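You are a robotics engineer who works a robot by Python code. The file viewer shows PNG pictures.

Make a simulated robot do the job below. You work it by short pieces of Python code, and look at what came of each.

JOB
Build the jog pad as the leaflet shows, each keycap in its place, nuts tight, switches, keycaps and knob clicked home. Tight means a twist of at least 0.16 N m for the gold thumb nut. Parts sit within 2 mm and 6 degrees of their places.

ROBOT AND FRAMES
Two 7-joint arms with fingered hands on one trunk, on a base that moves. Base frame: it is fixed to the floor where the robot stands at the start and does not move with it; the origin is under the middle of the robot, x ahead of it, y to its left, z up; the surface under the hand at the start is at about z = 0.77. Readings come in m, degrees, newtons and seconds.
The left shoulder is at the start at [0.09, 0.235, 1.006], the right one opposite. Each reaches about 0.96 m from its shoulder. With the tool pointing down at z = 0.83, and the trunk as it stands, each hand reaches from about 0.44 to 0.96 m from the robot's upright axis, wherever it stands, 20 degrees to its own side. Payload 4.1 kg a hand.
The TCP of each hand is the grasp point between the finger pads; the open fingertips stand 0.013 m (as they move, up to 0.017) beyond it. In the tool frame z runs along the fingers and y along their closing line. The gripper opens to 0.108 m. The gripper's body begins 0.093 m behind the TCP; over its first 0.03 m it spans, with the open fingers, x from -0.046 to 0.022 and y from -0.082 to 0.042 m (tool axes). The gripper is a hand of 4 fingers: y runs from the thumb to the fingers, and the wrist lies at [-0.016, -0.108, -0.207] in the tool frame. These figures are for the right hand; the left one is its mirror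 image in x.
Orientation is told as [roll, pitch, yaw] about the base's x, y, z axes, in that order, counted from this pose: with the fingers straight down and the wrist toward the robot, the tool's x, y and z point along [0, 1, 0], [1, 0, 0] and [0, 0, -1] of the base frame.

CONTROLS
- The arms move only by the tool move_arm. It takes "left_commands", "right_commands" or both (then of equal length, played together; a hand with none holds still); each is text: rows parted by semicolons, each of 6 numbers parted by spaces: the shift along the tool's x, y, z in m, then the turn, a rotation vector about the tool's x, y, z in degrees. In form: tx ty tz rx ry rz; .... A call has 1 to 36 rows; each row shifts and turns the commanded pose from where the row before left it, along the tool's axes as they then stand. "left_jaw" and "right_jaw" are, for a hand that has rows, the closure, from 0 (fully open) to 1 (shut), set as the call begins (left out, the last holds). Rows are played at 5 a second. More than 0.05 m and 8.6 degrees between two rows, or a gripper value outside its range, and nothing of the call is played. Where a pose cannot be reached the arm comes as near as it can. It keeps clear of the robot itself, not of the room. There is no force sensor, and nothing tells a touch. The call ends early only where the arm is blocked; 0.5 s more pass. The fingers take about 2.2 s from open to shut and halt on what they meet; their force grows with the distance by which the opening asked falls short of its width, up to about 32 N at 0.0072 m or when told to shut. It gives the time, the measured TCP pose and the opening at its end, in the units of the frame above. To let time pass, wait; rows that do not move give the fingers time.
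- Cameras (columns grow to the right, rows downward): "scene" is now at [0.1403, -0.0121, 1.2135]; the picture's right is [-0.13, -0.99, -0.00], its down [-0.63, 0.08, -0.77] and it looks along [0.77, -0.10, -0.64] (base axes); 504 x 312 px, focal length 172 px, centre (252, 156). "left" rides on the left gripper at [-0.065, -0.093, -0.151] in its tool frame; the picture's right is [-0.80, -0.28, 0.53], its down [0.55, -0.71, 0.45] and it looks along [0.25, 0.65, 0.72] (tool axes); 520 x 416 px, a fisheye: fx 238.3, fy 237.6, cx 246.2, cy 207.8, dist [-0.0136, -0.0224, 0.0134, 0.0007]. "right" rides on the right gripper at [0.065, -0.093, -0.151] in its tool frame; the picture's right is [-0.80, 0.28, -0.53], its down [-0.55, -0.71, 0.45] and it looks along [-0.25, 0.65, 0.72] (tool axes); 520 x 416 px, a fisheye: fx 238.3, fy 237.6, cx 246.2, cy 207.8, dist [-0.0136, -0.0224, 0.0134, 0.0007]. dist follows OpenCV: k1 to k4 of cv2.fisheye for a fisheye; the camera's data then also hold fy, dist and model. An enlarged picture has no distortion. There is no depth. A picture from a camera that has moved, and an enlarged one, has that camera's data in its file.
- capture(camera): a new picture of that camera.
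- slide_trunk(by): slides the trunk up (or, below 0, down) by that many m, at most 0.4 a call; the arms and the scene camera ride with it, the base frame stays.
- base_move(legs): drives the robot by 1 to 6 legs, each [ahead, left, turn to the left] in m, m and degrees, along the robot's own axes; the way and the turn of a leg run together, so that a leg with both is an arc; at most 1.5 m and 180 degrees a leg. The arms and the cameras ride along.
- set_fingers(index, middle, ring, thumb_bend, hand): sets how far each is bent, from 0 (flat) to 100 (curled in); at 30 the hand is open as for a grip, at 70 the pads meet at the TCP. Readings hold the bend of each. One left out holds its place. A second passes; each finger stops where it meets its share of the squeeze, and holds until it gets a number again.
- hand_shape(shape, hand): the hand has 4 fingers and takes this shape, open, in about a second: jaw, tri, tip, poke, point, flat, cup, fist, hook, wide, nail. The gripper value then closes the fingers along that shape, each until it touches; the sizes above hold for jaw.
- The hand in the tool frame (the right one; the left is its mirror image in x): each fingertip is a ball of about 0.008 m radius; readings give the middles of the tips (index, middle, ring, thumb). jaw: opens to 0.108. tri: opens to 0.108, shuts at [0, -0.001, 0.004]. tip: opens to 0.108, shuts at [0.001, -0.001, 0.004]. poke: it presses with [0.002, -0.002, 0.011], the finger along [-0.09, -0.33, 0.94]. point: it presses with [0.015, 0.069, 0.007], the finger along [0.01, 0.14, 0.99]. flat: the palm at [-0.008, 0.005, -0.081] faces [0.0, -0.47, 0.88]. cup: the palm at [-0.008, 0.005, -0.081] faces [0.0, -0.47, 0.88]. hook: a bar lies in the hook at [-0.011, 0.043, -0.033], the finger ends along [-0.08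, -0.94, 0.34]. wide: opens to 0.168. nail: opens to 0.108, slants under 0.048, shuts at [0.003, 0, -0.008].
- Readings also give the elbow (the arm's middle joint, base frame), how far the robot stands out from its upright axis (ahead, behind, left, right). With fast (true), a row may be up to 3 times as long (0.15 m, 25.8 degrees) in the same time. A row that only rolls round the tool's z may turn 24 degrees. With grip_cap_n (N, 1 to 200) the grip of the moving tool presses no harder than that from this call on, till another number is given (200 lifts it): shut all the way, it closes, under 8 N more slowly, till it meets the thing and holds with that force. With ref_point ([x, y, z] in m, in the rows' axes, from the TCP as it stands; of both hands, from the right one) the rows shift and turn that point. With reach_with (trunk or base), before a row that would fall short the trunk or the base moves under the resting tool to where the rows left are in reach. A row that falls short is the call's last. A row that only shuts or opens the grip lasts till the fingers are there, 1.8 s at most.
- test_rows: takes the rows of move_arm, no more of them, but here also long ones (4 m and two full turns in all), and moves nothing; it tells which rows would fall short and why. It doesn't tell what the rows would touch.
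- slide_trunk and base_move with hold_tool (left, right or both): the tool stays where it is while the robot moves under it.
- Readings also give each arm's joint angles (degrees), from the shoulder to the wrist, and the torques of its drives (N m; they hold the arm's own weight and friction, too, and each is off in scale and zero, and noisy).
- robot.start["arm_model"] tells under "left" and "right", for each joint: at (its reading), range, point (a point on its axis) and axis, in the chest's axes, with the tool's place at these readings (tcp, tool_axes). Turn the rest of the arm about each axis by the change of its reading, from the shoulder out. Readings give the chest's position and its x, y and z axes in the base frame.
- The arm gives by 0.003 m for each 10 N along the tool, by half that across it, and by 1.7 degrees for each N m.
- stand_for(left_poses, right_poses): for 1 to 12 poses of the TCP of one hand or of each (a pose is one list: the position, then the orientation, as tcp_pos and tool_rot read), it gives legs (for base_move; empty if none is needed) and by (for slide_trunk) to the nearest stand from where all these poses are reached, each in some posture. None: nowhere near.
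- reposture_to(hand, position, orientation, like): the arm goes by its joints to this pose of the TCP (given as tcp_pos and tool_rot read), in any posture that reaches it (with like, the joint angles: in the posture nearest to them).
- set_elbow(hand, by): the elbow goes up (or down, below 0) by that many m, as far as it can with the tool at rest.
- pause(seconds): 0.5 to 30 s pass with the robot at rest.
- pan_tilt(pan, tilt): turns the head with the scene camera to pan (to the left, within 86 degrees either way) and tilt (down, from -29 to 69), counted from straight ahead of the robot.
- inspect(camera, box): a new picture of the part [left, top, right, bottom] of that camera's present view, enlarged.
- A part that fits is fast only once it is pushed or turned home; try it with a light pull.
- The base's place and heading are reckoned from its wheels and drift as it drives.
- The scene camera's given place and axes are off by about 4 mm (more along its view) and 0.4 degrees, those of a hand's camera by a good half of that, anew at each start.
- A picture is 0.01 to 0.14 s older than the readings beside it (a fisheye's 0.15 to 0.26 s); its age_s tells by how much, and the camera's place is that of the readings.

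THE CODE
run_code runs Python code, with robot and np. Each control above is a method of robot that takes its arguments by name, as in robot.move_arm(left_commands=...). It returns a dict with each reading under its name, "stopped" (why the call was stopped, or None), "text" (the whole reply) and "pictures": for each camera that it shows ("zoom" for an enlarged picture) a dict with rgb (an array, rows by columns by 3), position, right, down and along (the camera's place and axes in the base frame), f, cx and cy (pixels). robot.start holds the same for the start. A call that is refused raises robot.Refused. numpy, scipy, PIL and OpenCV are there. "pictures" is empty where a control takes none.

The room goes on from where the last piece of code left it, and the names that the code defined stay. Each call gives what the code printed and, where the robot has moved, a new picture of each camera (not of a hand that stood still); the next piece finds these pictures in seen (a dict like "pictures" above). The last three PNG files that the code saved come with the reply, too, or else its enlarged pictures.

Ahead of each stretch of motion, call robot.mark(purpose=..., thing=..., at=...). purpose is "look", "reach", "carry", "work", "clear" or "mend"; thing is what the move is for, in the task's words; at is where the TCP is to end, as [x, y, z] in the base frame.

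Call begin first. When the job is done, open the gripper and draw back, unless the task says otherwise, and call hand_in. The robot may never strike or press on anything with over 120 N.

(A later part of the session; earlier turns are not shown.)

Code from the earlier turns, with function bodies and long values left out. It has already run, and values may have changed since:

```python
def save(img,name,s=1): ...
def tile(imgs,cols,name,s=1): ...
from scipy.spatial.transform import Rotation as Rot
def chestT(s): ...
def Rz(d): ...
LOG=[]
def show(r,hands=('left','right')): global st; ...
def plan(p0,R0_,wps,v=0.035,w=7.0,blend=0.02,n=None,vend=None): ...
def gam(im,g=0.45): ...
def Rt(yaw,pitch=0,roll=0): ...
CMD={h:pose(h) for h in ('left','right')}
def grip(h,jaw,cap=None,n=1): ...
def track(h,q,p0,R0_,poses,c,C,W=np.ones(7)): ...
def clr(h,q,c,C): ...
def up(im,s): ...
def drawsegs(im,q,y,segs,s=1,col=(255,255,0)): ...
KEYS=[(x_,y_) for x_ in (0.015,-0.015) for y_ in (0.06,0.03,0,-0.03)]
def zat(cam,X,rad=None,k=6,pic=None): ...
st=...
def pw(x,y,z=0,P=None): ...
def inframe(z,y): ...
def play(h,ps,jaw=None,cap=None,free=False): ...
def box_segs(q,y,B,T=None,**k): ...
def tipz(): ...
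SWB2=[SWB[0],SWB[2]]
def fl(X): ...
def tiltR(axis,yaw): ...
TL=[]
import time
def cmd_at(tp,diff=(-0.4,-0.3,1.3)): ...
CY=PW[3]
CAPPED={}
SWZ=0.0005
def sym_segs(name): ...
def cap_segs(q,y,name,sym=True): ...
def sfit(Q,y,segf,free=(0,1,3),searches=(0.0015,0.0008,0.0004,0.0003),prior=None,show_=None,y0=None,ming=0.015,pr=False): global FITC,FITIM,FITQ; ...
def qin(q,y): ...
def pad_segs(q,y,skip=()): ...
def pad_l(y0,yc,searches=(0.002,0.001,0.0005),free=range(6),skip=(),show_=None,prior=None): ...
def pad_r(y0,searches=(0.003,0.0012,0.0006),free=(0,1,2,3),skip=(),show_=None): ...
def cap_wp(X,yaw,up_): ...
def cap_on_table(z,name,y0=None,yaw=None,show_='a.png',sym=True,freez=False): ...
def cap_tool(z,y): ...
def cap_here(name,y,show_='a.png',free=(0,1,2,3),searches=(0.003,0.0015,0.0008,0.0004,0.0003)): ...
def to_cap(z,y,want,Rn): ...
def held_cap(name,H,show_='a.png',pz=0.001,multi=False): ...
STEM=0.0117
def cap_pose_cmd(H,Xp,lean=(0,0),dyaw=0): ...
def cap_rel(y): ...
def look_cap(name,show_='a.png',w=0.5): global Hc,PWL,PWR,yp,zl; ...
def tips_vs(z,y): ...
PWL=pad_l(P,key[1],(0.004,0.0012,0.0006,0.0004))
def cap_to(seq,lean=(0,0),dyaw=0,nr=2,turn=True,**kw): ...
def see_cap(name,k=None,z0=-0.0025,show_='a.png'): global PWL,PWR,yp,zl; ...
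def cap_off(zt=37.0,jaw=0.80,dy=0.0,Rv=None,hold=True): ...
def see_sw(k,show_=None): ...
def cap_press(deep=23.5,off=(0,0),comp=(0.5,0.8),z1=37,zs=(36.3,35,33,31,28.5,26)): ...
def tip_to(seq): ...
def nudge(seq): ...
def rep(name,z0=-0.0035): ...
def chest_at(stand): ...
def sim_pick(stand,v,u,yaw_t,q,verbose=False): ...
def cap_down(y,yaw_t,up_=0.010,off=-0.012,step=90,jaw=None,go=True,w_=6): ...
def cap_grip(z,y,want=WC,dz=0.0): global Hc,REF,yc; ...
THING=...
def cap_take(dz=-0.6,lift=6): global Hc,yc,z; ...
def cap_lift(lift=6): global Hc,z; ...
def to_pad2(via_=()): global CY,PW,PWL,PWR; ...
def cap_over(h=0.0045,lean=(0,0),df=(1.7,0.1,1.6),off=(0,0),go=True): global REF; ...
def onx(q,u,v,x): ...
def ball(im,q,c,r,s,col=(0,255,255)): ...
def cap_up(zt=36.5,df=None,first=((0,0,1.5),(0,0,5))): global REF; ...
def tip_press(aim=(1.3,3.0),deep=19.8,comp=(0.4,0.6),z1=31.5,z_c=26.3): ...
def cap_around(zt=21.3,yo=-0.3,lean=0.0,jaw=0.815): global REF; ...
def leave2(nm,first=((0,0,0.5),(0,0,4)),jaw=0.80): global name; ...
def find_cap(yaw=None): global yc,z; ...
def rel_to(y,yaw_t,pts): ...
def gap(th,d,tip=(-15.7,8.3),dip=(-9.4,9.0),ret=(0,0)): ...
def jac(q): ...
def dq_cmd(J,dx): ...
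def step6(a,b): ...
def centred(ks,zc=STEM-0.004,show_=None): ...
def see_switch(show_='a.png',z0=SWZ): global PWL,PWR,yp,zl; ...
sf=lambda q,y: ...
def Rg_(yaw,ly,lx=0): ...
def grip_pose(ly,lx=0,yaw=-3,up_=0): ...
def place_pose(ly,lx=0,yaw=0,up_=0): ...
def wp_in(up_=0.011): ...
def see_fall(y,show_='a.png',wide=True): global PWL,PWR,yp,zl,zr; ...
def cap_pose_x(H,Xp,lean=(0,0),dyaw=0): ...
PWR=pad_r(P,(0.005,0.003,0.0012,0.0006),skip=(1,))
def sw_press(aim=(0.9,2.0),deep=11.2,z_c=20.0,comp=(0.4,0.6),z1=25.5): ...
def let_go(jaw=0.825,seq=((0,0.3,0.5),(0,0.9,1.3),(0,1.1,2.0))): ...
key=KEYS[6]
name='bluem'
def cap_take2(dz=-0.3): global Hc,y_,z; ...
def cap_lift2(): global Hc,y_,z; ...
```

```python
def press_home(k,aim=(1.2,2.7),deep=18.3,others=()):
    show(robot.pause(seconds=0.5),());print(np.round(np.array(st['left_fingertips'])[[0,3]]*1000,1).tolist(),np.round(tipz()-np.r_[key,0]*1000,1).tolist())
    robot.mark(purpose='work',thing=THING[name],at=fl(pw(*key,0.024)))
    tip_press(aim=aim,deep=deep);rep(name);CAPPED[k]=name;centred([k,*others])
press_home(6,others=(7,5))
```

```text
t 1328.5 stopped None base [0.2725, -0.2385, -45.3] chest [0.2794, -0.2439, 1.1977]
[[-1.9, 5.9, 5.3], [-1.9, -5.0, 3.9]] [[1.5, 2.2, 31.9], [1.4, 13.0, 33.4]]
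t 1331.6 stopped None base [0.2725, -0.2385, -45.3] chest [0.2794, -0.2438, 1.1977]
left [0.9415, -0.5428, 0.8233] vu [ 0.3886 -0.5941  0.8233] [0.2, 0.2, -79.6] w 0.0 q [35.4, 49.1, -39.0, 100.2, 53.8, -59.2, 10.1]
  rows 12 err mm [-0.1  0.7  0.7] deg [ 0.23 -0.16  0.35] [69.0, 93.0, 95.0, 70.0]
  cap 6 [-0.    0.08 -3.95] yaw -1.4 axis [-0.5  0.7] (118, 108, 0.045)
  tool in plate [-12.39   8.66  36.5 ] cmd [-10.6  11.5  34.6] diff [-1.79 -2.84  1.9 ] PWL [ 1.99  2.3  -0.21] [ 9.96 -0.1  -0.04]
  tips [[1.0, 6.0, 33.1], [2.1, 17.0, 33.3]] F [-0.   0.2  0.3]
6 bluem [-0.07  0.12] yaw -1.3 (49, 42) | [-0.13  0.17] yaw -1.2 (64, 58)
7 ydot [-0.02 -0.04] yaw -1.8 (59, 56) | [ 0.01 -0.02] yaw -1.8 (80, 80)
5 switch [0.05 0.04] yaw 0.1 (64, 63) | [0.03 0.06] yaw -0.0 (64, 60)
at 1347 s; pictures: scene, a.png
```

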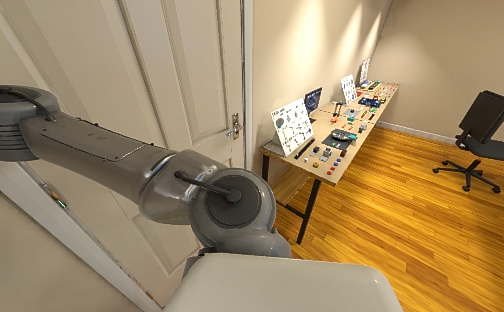

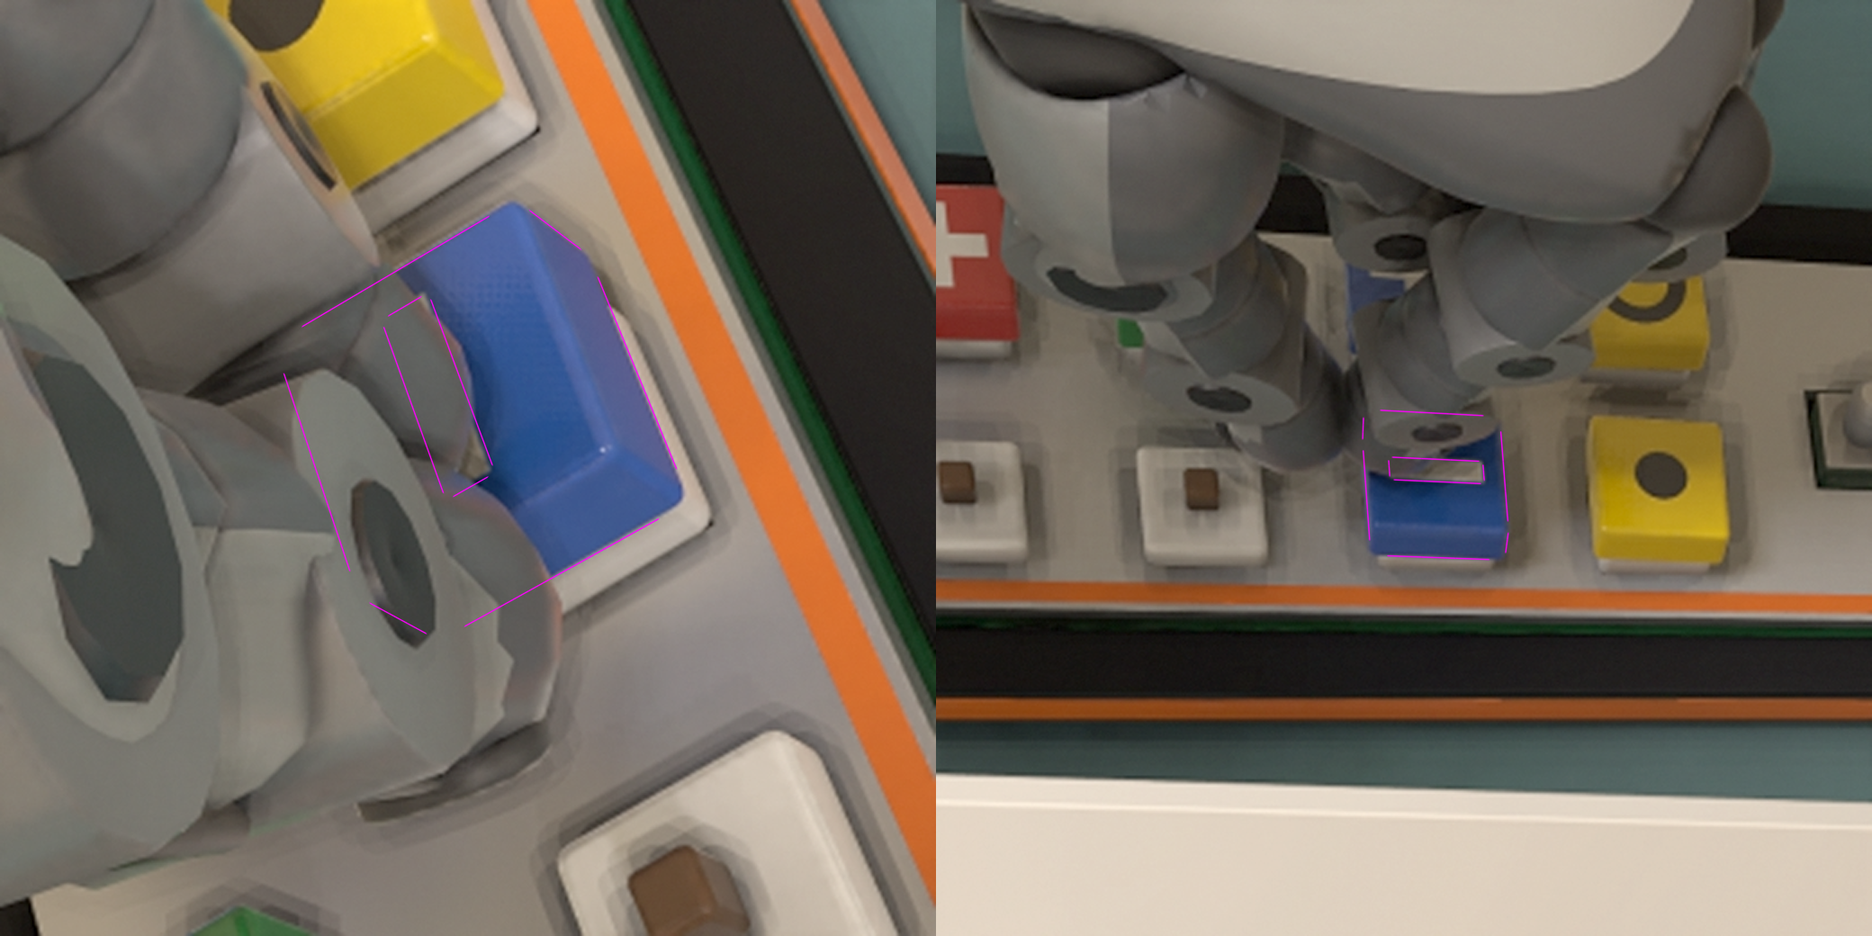

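```python
robot.mark(purpose='clear',thing=THING[name],at=fl(CMD['left'][0]))
grip('left',0.80,5);time.sleep(0.5);rep(name);centred([6,7,5,2],show_='b.png')
```

```text
t 1348.0 stopped None base [0.2725, -0.2385, -45.3] chest [0.2794, -0.2439, 1.1977]
left [0.9415, -0.5429, 0.8231] vu [ 0.3886 -0.5942  0.8231] [0.2, 0.2, -79.6] w 0.0238 q [35.4, 49.1, -39.0, 100.2, 53.8, -59.2, 10.1]
   [62.0, 93.0, 95.0, 62.0] [[-0.0011, 0.0179, 0.0042], [0.0095, -0.0038, -0.0505], [0.027, -0.0077, -0.0588], [0.0005, -0.0193, 0.0033]]
  cap 6 [-0.12  0.09 -4.01] yaw -1.4 axis [0.5 0.7] (177, 169, 0.033)
  tool in plate [-12.51   8.68  36.53] cmd [-10.6  11.5  34.6] diff [-1.91 -2.82  1.93] PWL [ 1.99  2.27 -0.24] [ 9.97 -0.08 -0.09]
  tips [[1.5, -9.2, 32.2], [2.9, 28.0, 33.3]] F [-0.  -0.6 -1.1]
6 bluem [-0.05  0.14] yaw -1.3 (89, 88) | [-0.11  0.15] yaw -1.3 (82, 75)
7 ydot [-0.01  0.01] yaw -1.7 (51, 49) | [ 0.01 -0.01] yaw -1.6 (70, 68)
5 switch [-0.04  0.06] yaw 0.0 (63, 61) | [0.01 0.06] yaw -0.0 (64, 54)
2 bluep [ 0.02 -0.04] yaw -1.9 (22, 22) | [ 0.03 -0.01] yaw -1.8 (67, 57)
at 1348 s; pictures: scene, left, a.png, b.png
```

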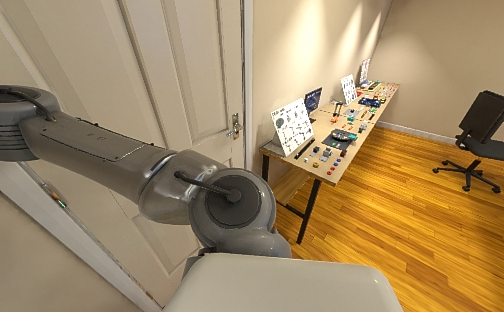

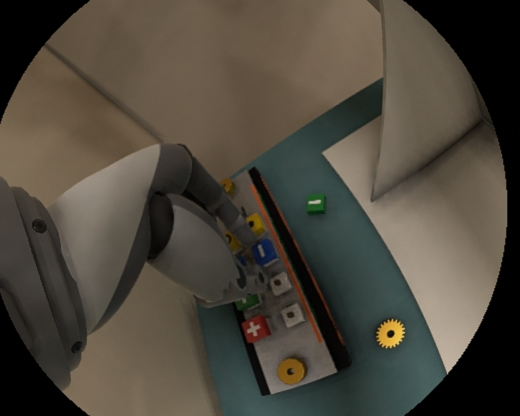

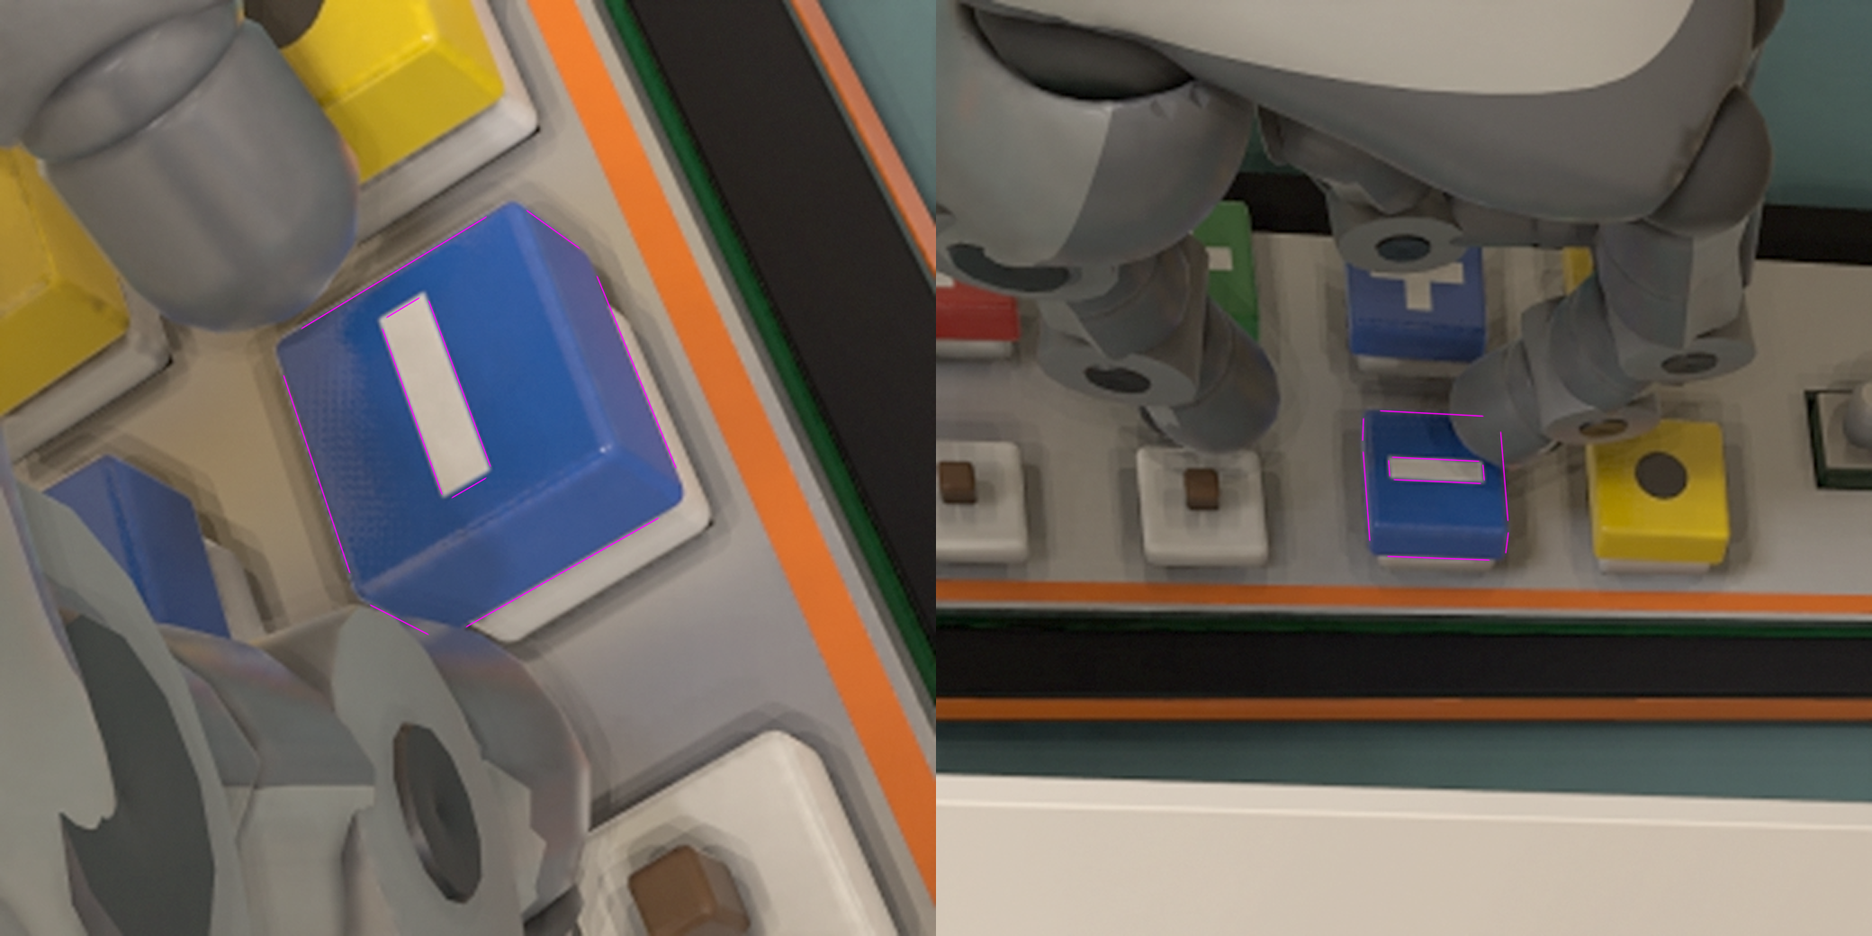

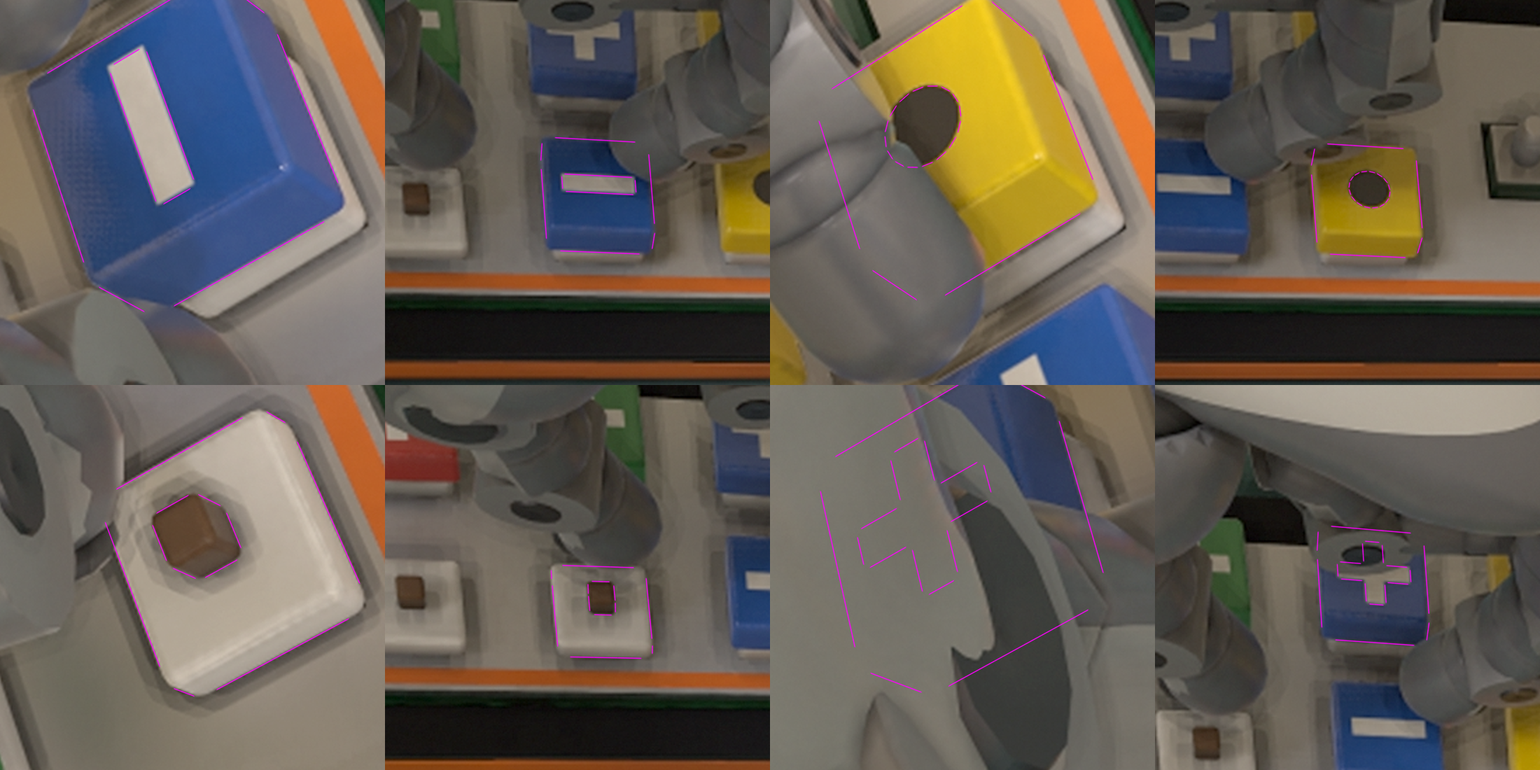

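```python
def parts(k,zc=STEM-0.004):
    kk=KEYS[k];nm=CAPPED[k]
    for cam,q in (('L',inframe(zat('left',pw(*kk,0.010,PWL),k=9),PWL)),('R',inframe(zat('right',pw(*kk,0.010,PWR),k=12),PWR))):
        o=[]
        for lab,sf_ in (('outline',lambda q,y:cap_segs(q,y,nm,False)),('sym',lambda q,y:sym_segs(nm))):
            y=sfit([q],[*kk,zc,0,0,0],sf_,free=(0,1,3),searches=(0.0006,0.0004,0.0003));o.append('%s %s %.1f %s'%(lab,np.round((y[:2]-kk)*1000,2),y[3],FITQ[:2]))
        print(k,cam,' | '.join(o))
for k in (6,6,7): parts(k)
kk=KEYS[6];q=inframe(zat('left',pw(*kk,0.010,PWL),k=12),PWL);im=up(gam(q['rgb'],0.7),2);y0=np.array([*kk,STEM-0.004,-1.3,0,0]);drawsegs(im,q,y0,cap_segs(q,y0,'bluem'),2,(255,0,255));y1=np.array([*kk,SWZ,0,0,0]);drawsegs(im,q,y1,box_segs(q,y1,SWB2[:1],hide={}),2,(0,255,255));save(im,'c.png')
```

```text
6 L outline [-0.07  0.15] -1.3 (63, 61) | sym [-0.03  0.05] -1.2 (26, 26)
6 R outline [-0.12  0.14] -1.3 (56, 50) | sym [-0.1   0.17] -1.3 (26, 26)
6 L outline [-0.07  0.15] -1.3 (63, 61) | sym [-0.03  0.05] -1.1 (26, 26)
6 R outline [-0.12  0.15] -1.2 (56, 49) | sym [-0.1   0.17] -1.3 (26, 26)
7 L outline [ 0.05 -0.11] -1.6 (39, 38) | sym [ 0.1  -0.16] -4.3 (14, 11)
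7 R outline [-0.01  0.  ] -1.7 (55, 50) | sym [ 0.03 -0.04] 0.0 (16, 16)
at 1348 s; pictures: c.png
```

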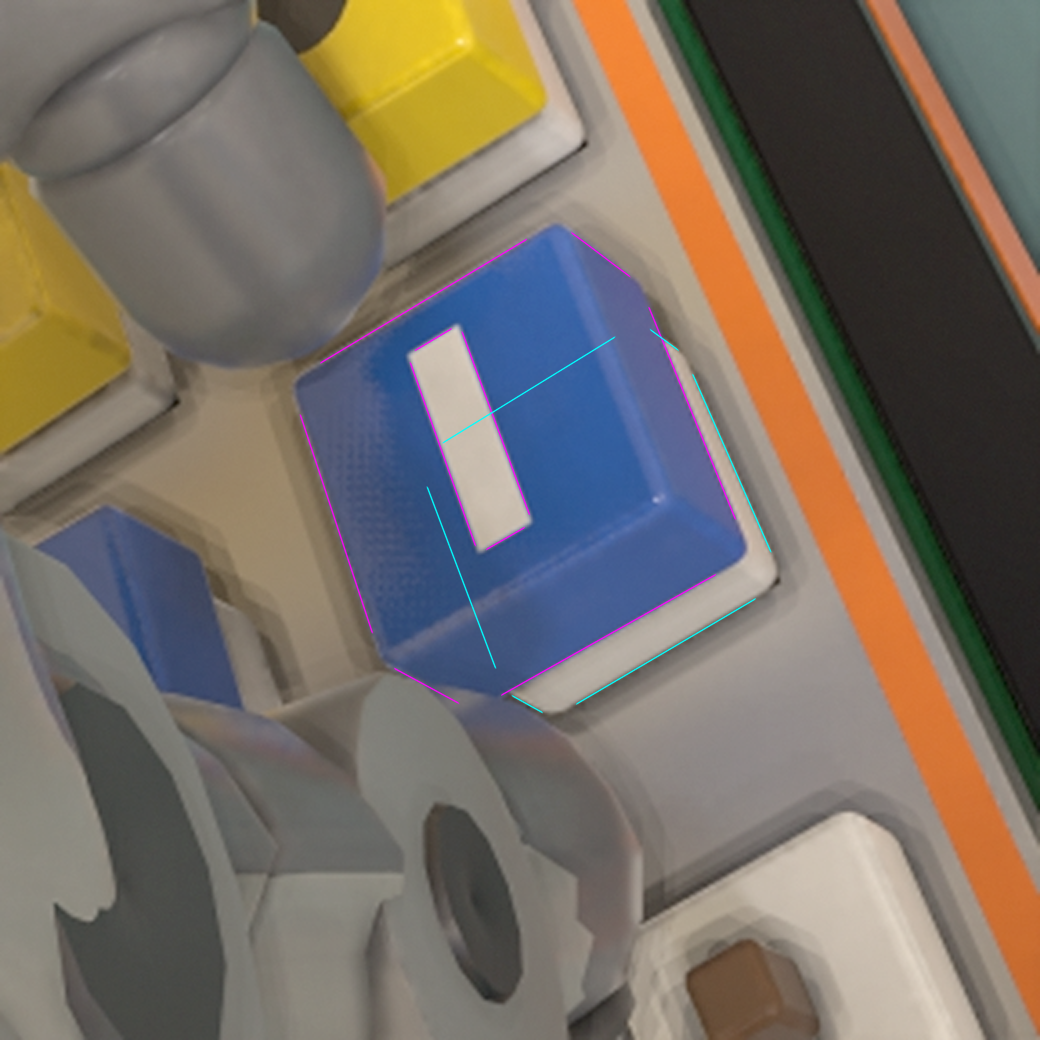

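```python
def housing(k,P=None):
    kk=KEYS[k];P=PWL if P is None else P;q=inframe(zat('left',pw(*kk,0.006,P),k=12),P);y0=np.array([*kk,SWZ,0,0,0])
    S=box_segs(q,y0,SWB2[:1],hide={});idx=[i for i,s_ in enumerate(S) if s_[0][2]<0.002 and s_[1][2]<0.002]
    sf_=lambda q,y:[s_ for s_ in box_segs(q,y,SWB2[:1],hide={}) if s_[0][2]<0.002 and s_[1][2]<0.002]
    y=sfit([q],y0,sf_,free=(0,1),searches=(0.0006,0.0004,0.0003),show_='keep');print(k,'housing',np.round((y[:2]-kk)*1000,2),FITQ);return FITIM[0]
ims=[housing(k) for k in (6,7,5,6)];tile(ims[:3],3,'c.png',0.6)
```

```text
6 housing [ 0.01 -0.04] (22, 22, 0.004)
7 housing [ 0.02 -0.1 ] (22, 22, 0.007)
5 housing [-0.01 -0.01] (22, 22, 0.004)
6 housing [ 0.01 -0.04] (22, 22, 0.004)
at 1348 s; pictures: c.png
```

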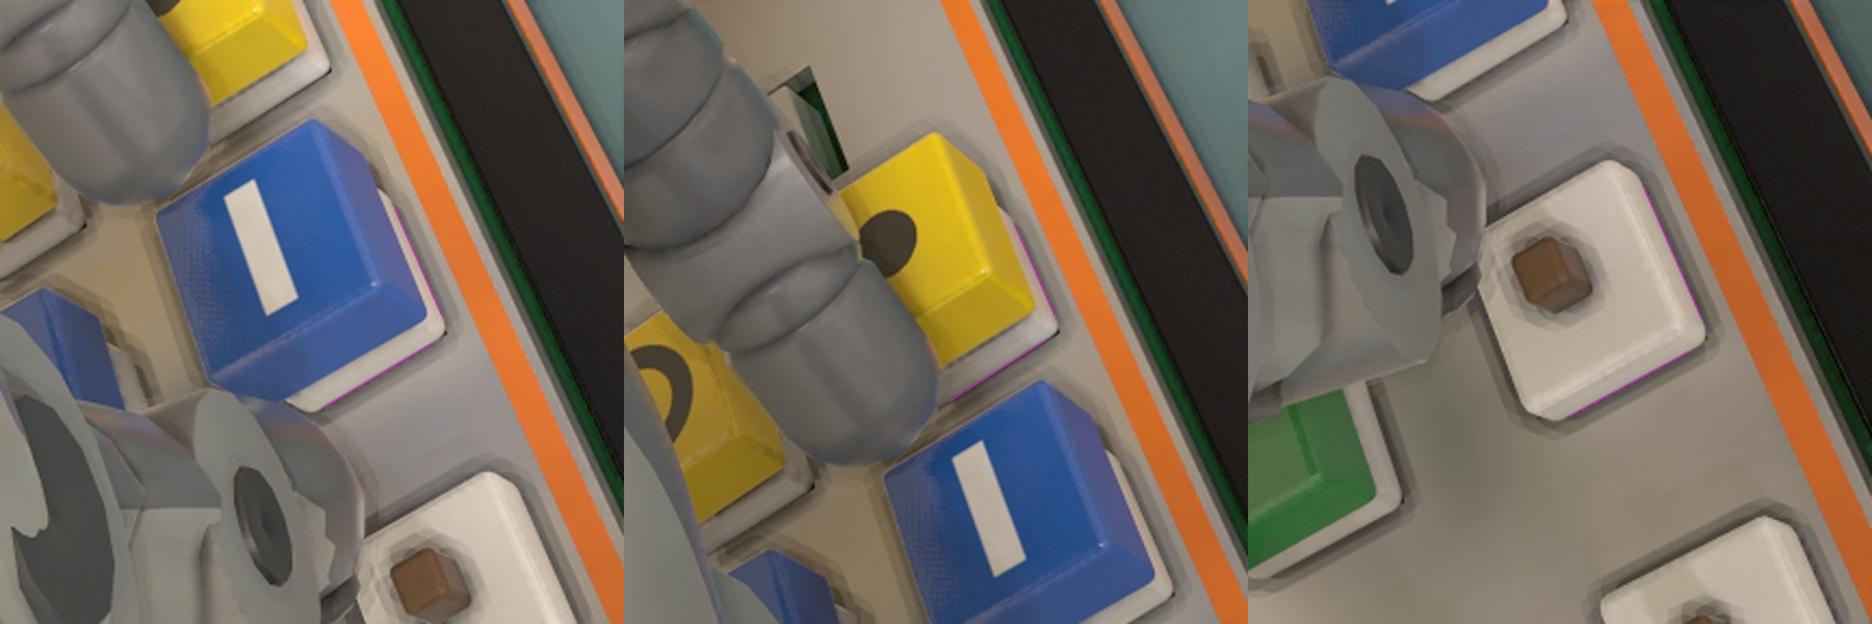

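```python
robot.mark(purpose='work',thing=THING[name]+', light pull',at=fl(pw(*key,0.023)))
t=TL[-1];Mm=Rz(CY);p0,R0=CMD['left'];K=np.r_[key,0]*1000;df=np.array([-1.7,-3.0,2.2]);L_=11
Rl=tiltR((0,L_),CY)@Rt(CY-90);it=np.array([-0.5,16.6,4.8]);tcp=np.array([0,-15.0,24.5])-Mm.T@Rl@it;print('tcp',tcp,'thumb',tcp+Mm.T@Rl@[0.4,-17.2,3.2])
x0=t['tp']*1000-K;rv=Rot.from_matrix(Rl@R0.T).as_rotvec();ps=[]
for a_,b_ in ((0.35,0.05),(0.75,0.2),(0.95,0.55),(1,0.88),(1,1)):
    ps.append((cmd_at(K+np.r_[(x0+(tcp-x0)*a_)[:2],x0[2]+(tcp[2]-x0[2])*b_],df),Rot.from_rotvec(rv*a_).as_matrix()@R0))
play('left',ps,jaw=0.835,cap=5);REF=[LOG[-1]];time.sleep(0.3);rep(name);print(np.round(np.array(st['left_fingertips'])[[0,3]]*1000,1).tolist())
```

```text
tcp [ 0.5     2.2091 26.0646] thumb [ 0.9    18.49   19.6607]
t 1349.3 stopped None base [0.2725, -0.2385, -45.3] chest [0.2793, -0.2437, 1.1977]
left [0.9403, -0.552, 0.8125] vu [ 0.3863 -0.6031  0.8125] [0.2, -10.9, -79.8] w 0.0195 q [28.4, 48.0, -35.7, 101.5, 48.9, -47.2, 8.2]
  rows 5 err mm [-0.3 -1.9  0.6] deg [ 0.07 -0.19  0.18] [63.0, 93.0, 95.0, 64.0]
  cap 6 [ 0.03  0.01 -4.56] yaw -1.7 axis [0.4 0.6] (162, 150, 0.049)
  tool in plate [-14.33   1.97  25.94] cmd [-12.8    5.21  23.86] diff [-1.53 -3.24  2.08] PWL [ 1.04  4.21 -2.41] [10.1   0.51  0.16]
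  tips [[-0.6, -15.1, 24.5], [0.6, 17.5, 20.0]] F [0. 0. 0.]
[[-1.3, 16.5, 4.6], [-0.1, -16.4, 2.9]]
at 1349 s; pictures: scene, left, a.png
```

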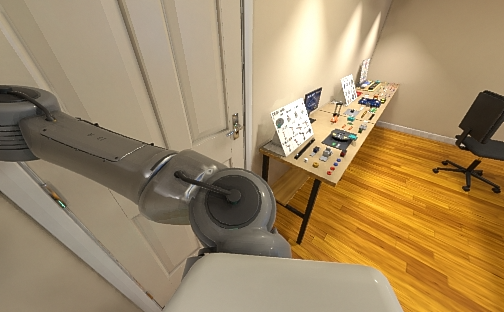

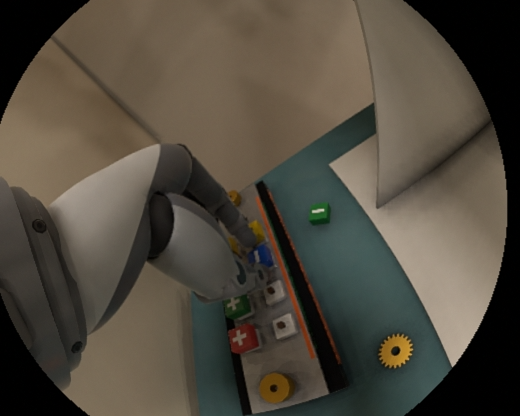

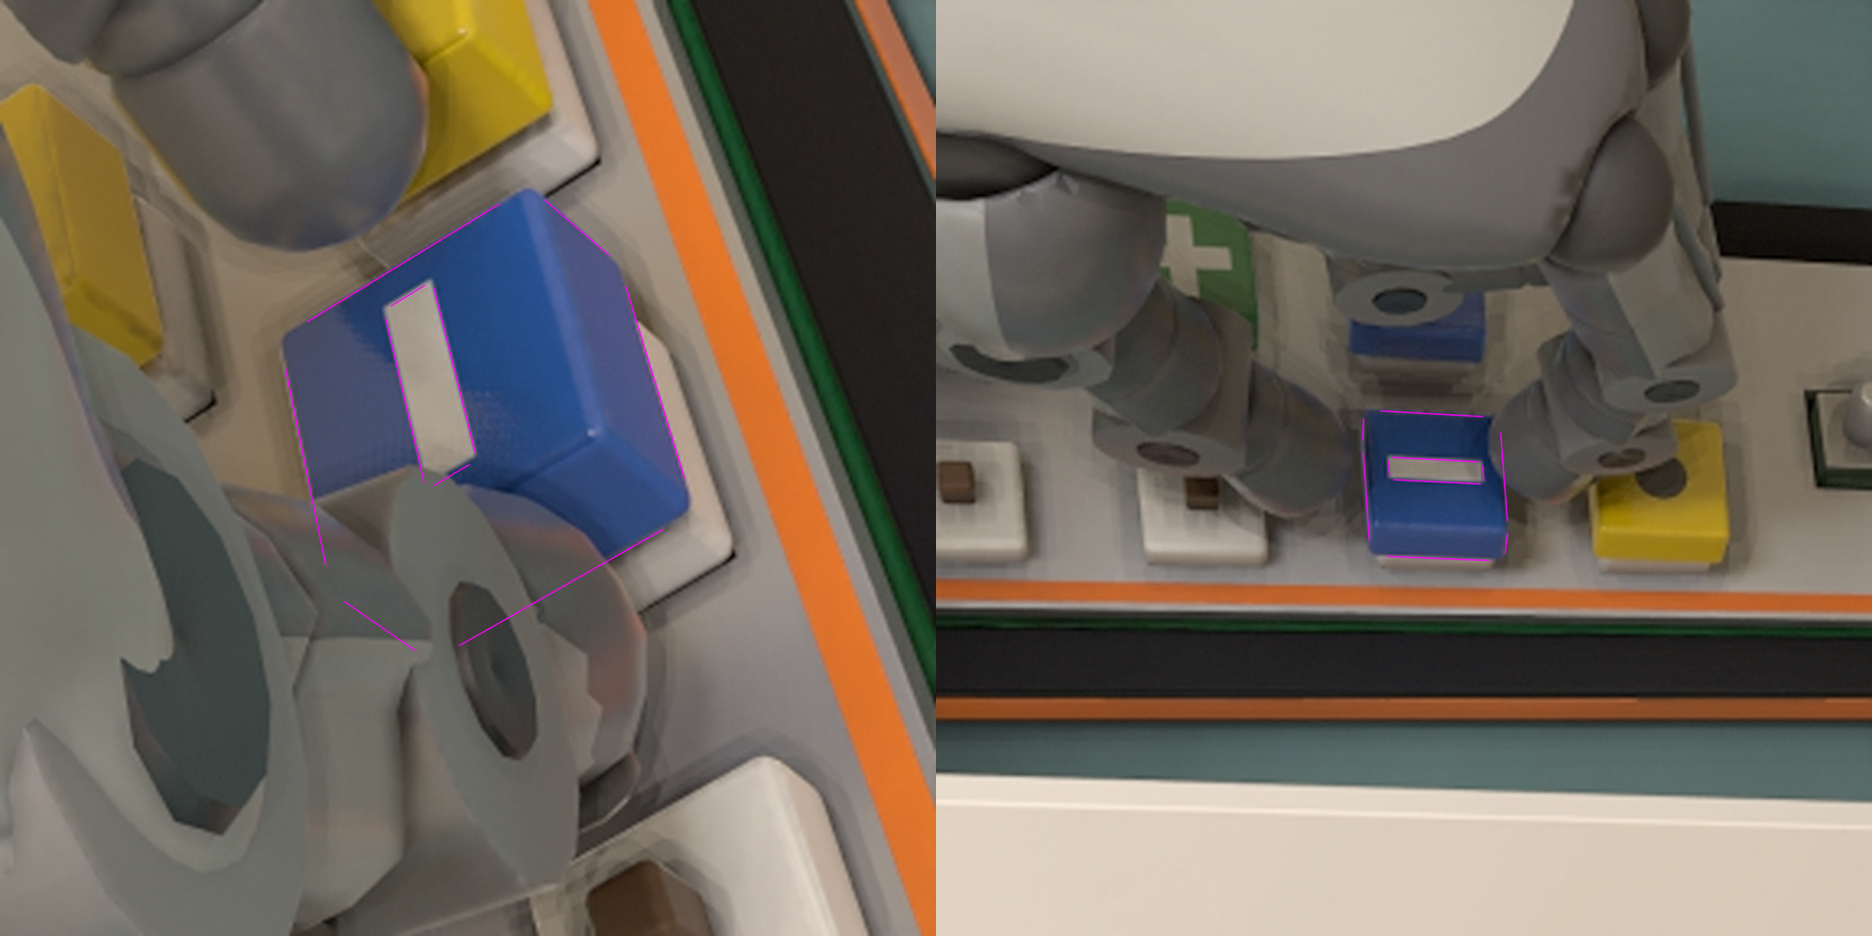

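```python
rep(name)
p0,R0=CMD['left'];Xi=p0+R0@np.array([-0.0013,0.0165,0.0046]);ps=[]
for a_,dz in ((0.5,-1.5),(1,-2.7),(1,-3.1)):
    D=tiltR((0,2*a_),CY);ps.append((Xi+D@(p0-Xi)+Rz(CY)@np.array([0.2,0.1,dz])/1000,D@R0))
play('left',ps);time.sleep(0.3);rep(name);print(np.round(np.array(st['left_fingertips'])[[0,3]]*1000,1).tolist())
```

```text
cap 6 [-0.13  0.07 -4.1 ] yaw -1.5 axis [0.8 0.5] (162, 151, 0.028)
  tool in plate [-14.45   2.29  26.78] cmd [-12.8    5.21  23.86] diff [-1.65 -2.91  2.92] PWL [ 1.39  3.73 -3.11] [ 9.96 -0.02 -0.1 ]
  tips [[-0.7, -14.8, 25.3], [0.4, 17.9, 20.9]] F [0. 0. 0.]
t 1350.3 stopped None base [0.2725, -0.2385, -45.3] chest [0.2792, -0.2437, 1.1977]
left [0.9411, -0.5508, 0.8069] vu [ 0.3872 -0.602   0.8069] [0.0, -13.1, -79.8] w 0.0197 q [26.9, 47.7, -35.0, 101.4, 48.4, -44.5, 7.4]
  rows 3 err mm [ 0.3 -0.8 -1.3] deg [-0.17 -0.03  0.15] [63.0, 93.0, 95.0, 64.0]
  cap 6 [-0.1   0.32 -4.06] yaw -0.1 axis [ 1.1 -2.1] (163, 152, 0.033)
  tool in plate [-14.3    2.52  22.24] cmd [-12.6    5.35  20.17] diff [-1.7  -2.82  2.07] PWL [ 1.28  1.98 -0.75] [10.01 -0.08 -0.04]
  tips [[-0.5, -14.6, 21.4], [0.5, 17.9, 15.8]] F [-0.8 -1.8 -2. ]
[[-1.3, 16.5, 4.6], [-0.1, -16.4, 2.9]]
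at 1350 s; pictures: scene, left, a.png
```

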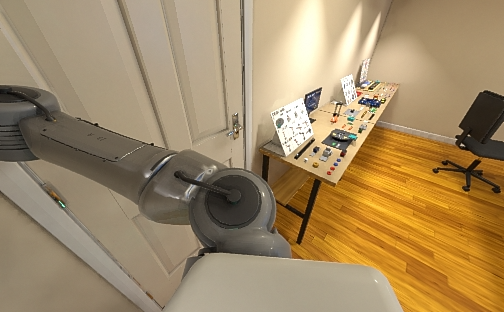

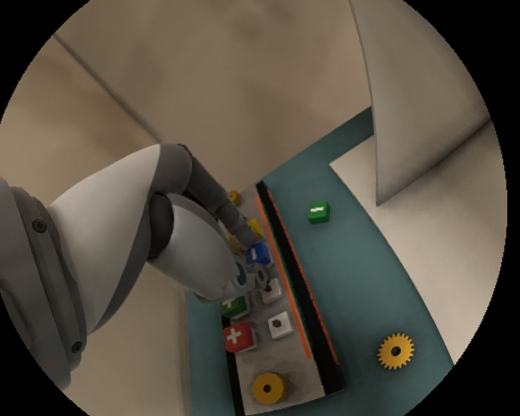

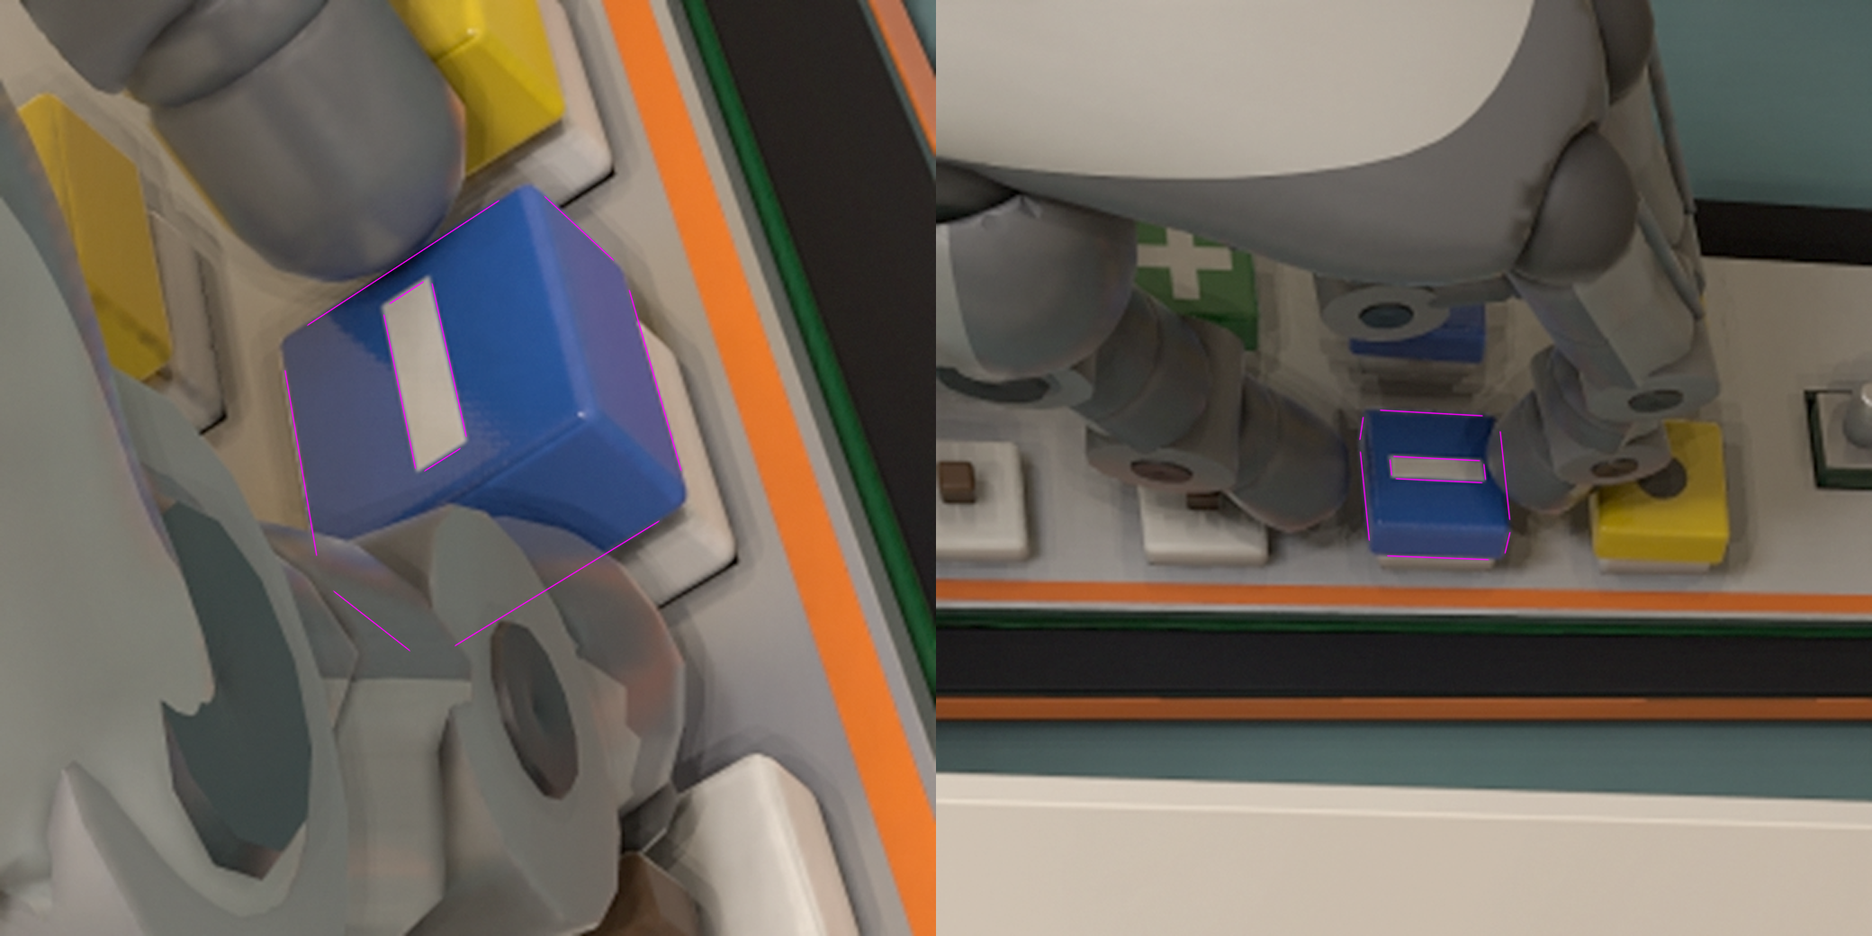

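```python
robot.mark(purpose='mend',thing=THING[name],at=fl(pw(*key,0.026)))
REF=[LOG[-1]];grip('left',0.92,3,n=3);time.sleep(0.3);rep(name)
```

```text
t 1351.9 stopped None base [0.2725, -0.2385, -45.3] chest [0.2792, -0.2436, 1.1977]
left [0.941, -0.5509, 0.8073] vu [ 0.3871 -0.6021  0.8073] [0.0, -13.0, -79.8] w 0.015 q [27.0, 47.7, -35.0, 101.4, 48.4, -44.5, 7.5]
   [66.0, 97.0, 99.0, 65.0] [[-0.0009, 0.0133, 0.0041], [0.0095, -0.0043, -0.0571], [0.0272, -0.007, -0.0659], [-0.0006, -0.011, 0.0022]]
  cap 6 [-0.36  0.05 -3.91] yaw 0.3 axis [  0.9 -11.9] (120, 112, 0.033)
  tool in plate [-14.56   2.39  22.67] cmd [-12.6    5.35  20.17] diff [-1.96 -2.95  2.5 ] PWL [ 1.6   2.17 -0.84] [ 9.95 -0.12 -0.04]
  tips [[-0.4, -11.5, 21.6], [-0.2, 12.6, 18.1]] F [0.6 0.9 1.7]
at 1352 s; pictures: scene, left, a.png
```

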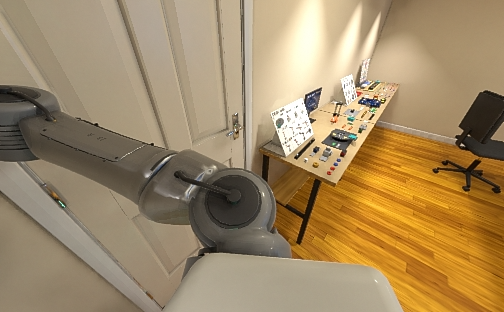

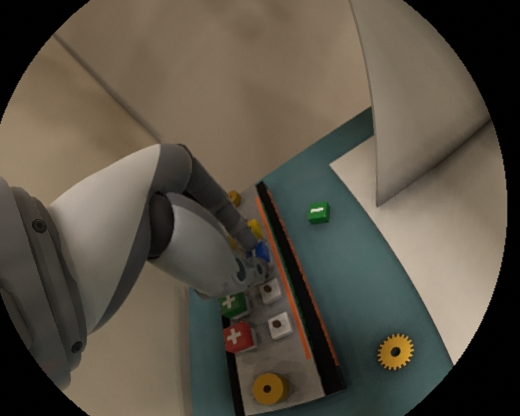

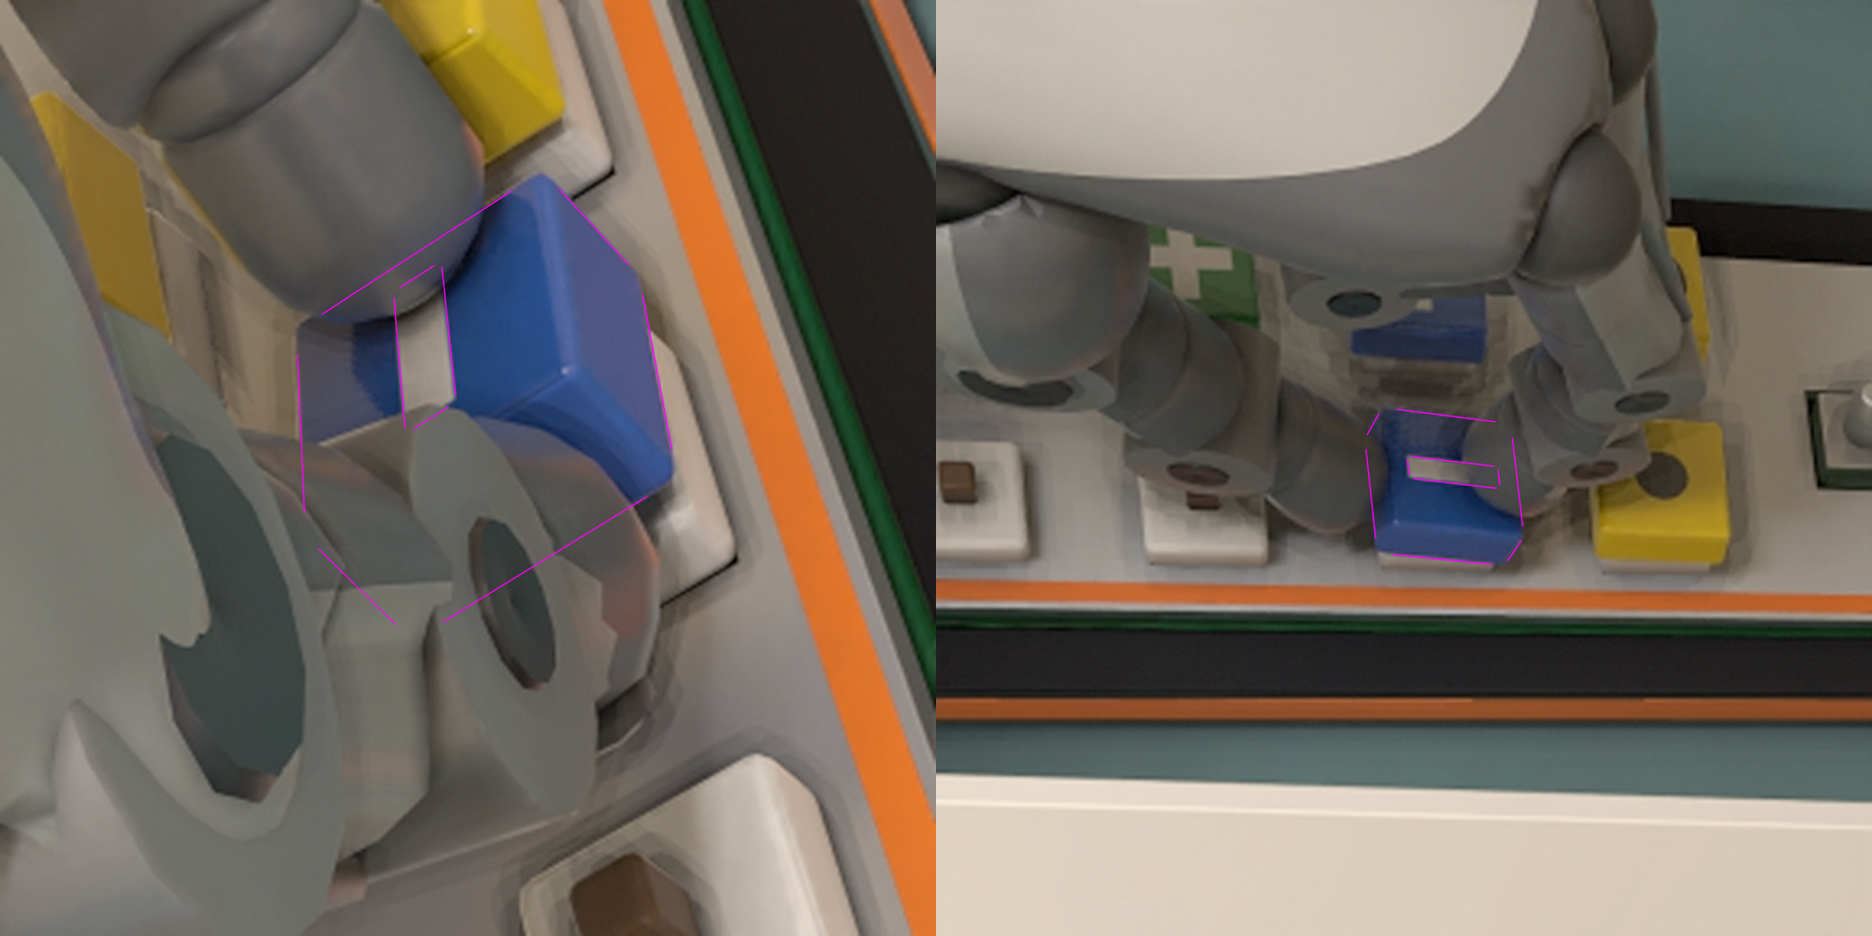

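```python
c_,C_=chestT(st);c_=c_+np.array([0.0025,0.0007,-0.0036]);q0=np.array(st['left_joint angles'])
X=pw(*key,0.020)
for yaw in (-45,-135):
  for lx,ly in ((0,0),(-5,-5),(5,5),(-5,5),(-8,0),(0,8),(6,0)):
    R=Rg_(yaw,ly,lx);o=track('left',q0,None,None,plan(*CMD['left'],[(X+[0,0,0.015],R),(X,R)],v=0.03,w=6),c_,C_);q1,e=o[-1]
    wc=[min(clr('left',x,c_,C_)[j] for x,_ in o) for j in range(3)]
    print(yaw,lx,ly,'e%.3f'%e,np.round(q1).astype(int),wc)
```

```text
-45 0 0 e0.000 [ 30  31 -33  99  15 -82  52] [(-0.002, 'leaf'), (0.03, 'leaf'), (0.03, 'leaf')]
-45 -5 -5 e0.000 [ 33  30 -36  97  11 -86  51] [(-0.013, 'leaf'), (0.012, 'leaf'), (0.014, 'g2')]
-45 5 5 e0.000 [ 28  32 -30 100  19 -77  52] [(0.011, 'leaf'), (0.048, 'leaf'), (0.038, 'leaf')]
-45 -5 5 e0.000 [ 26  29 -31 101   5 -77  51] [(-0.011, 'g1'), (0.015, 'leaf'), (0.024, 'g2')]
-45 -8 0 e0.000 [ 29  28 -34  99   4 -82  50] [(-0.014, 'leaf'), (0.005, 'leaf'), (0.01, 'g2')]
-45 0 8 e0.000 [ 25  30 -29 101  10 -74  52] [(-0.001, 'g1'), (0.03, 'leaf'), (0.031, 'leaf')]
-45 6 0 e0.000 [ 32  33 -32  98  23 -81  52] [(0.009, 'leaf'), (0.055, 'leaf'), (0.039, 'leaf')]
-135 0 0 e0.000 [ 49  47 -46  79  95 -67 -53] [(0.054, 'back'), (-0.01, 'back'), (0.019, 'back')]
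-135 -5 -5 e0.000 [ 52  47 -49  80  89 -69 -47] [(0.05, 'leaf'), (0.01, 'back'), (0.033, 'back')]
-135 5 5 e0.000 [ 47  47 -42  77 100 -66 -59] [(0.032, 'back'), (-0.029, 'back'), (0.005, 'back')]
-135 -5 5 e0.000 [ 47  50 -47  86  90 -60 -51] [(0.063, 'chart'), (0.011, 'back'), (0.034, 'back')]
-135 -8 0 e0.000 [ 49  49 -49  86  85 -63 -46] [(0.062, 'leaf'), (0.022, 'back'), (0.043, 'back')]
-135 0 8 e0.000 [ 45  50 -43  83  96 -60 -57] [(0.054, 'back'), (-0.009, 'back'), (0.02, 'back')]
-135 6 0 e0.000 [ 49  45 -43  73 100 -70 -57] [(0.028, 'back'), (-0.033, 'back'), (0.002, 'back')]
at 1352 s; pictures: none, as the robot has not moved
```

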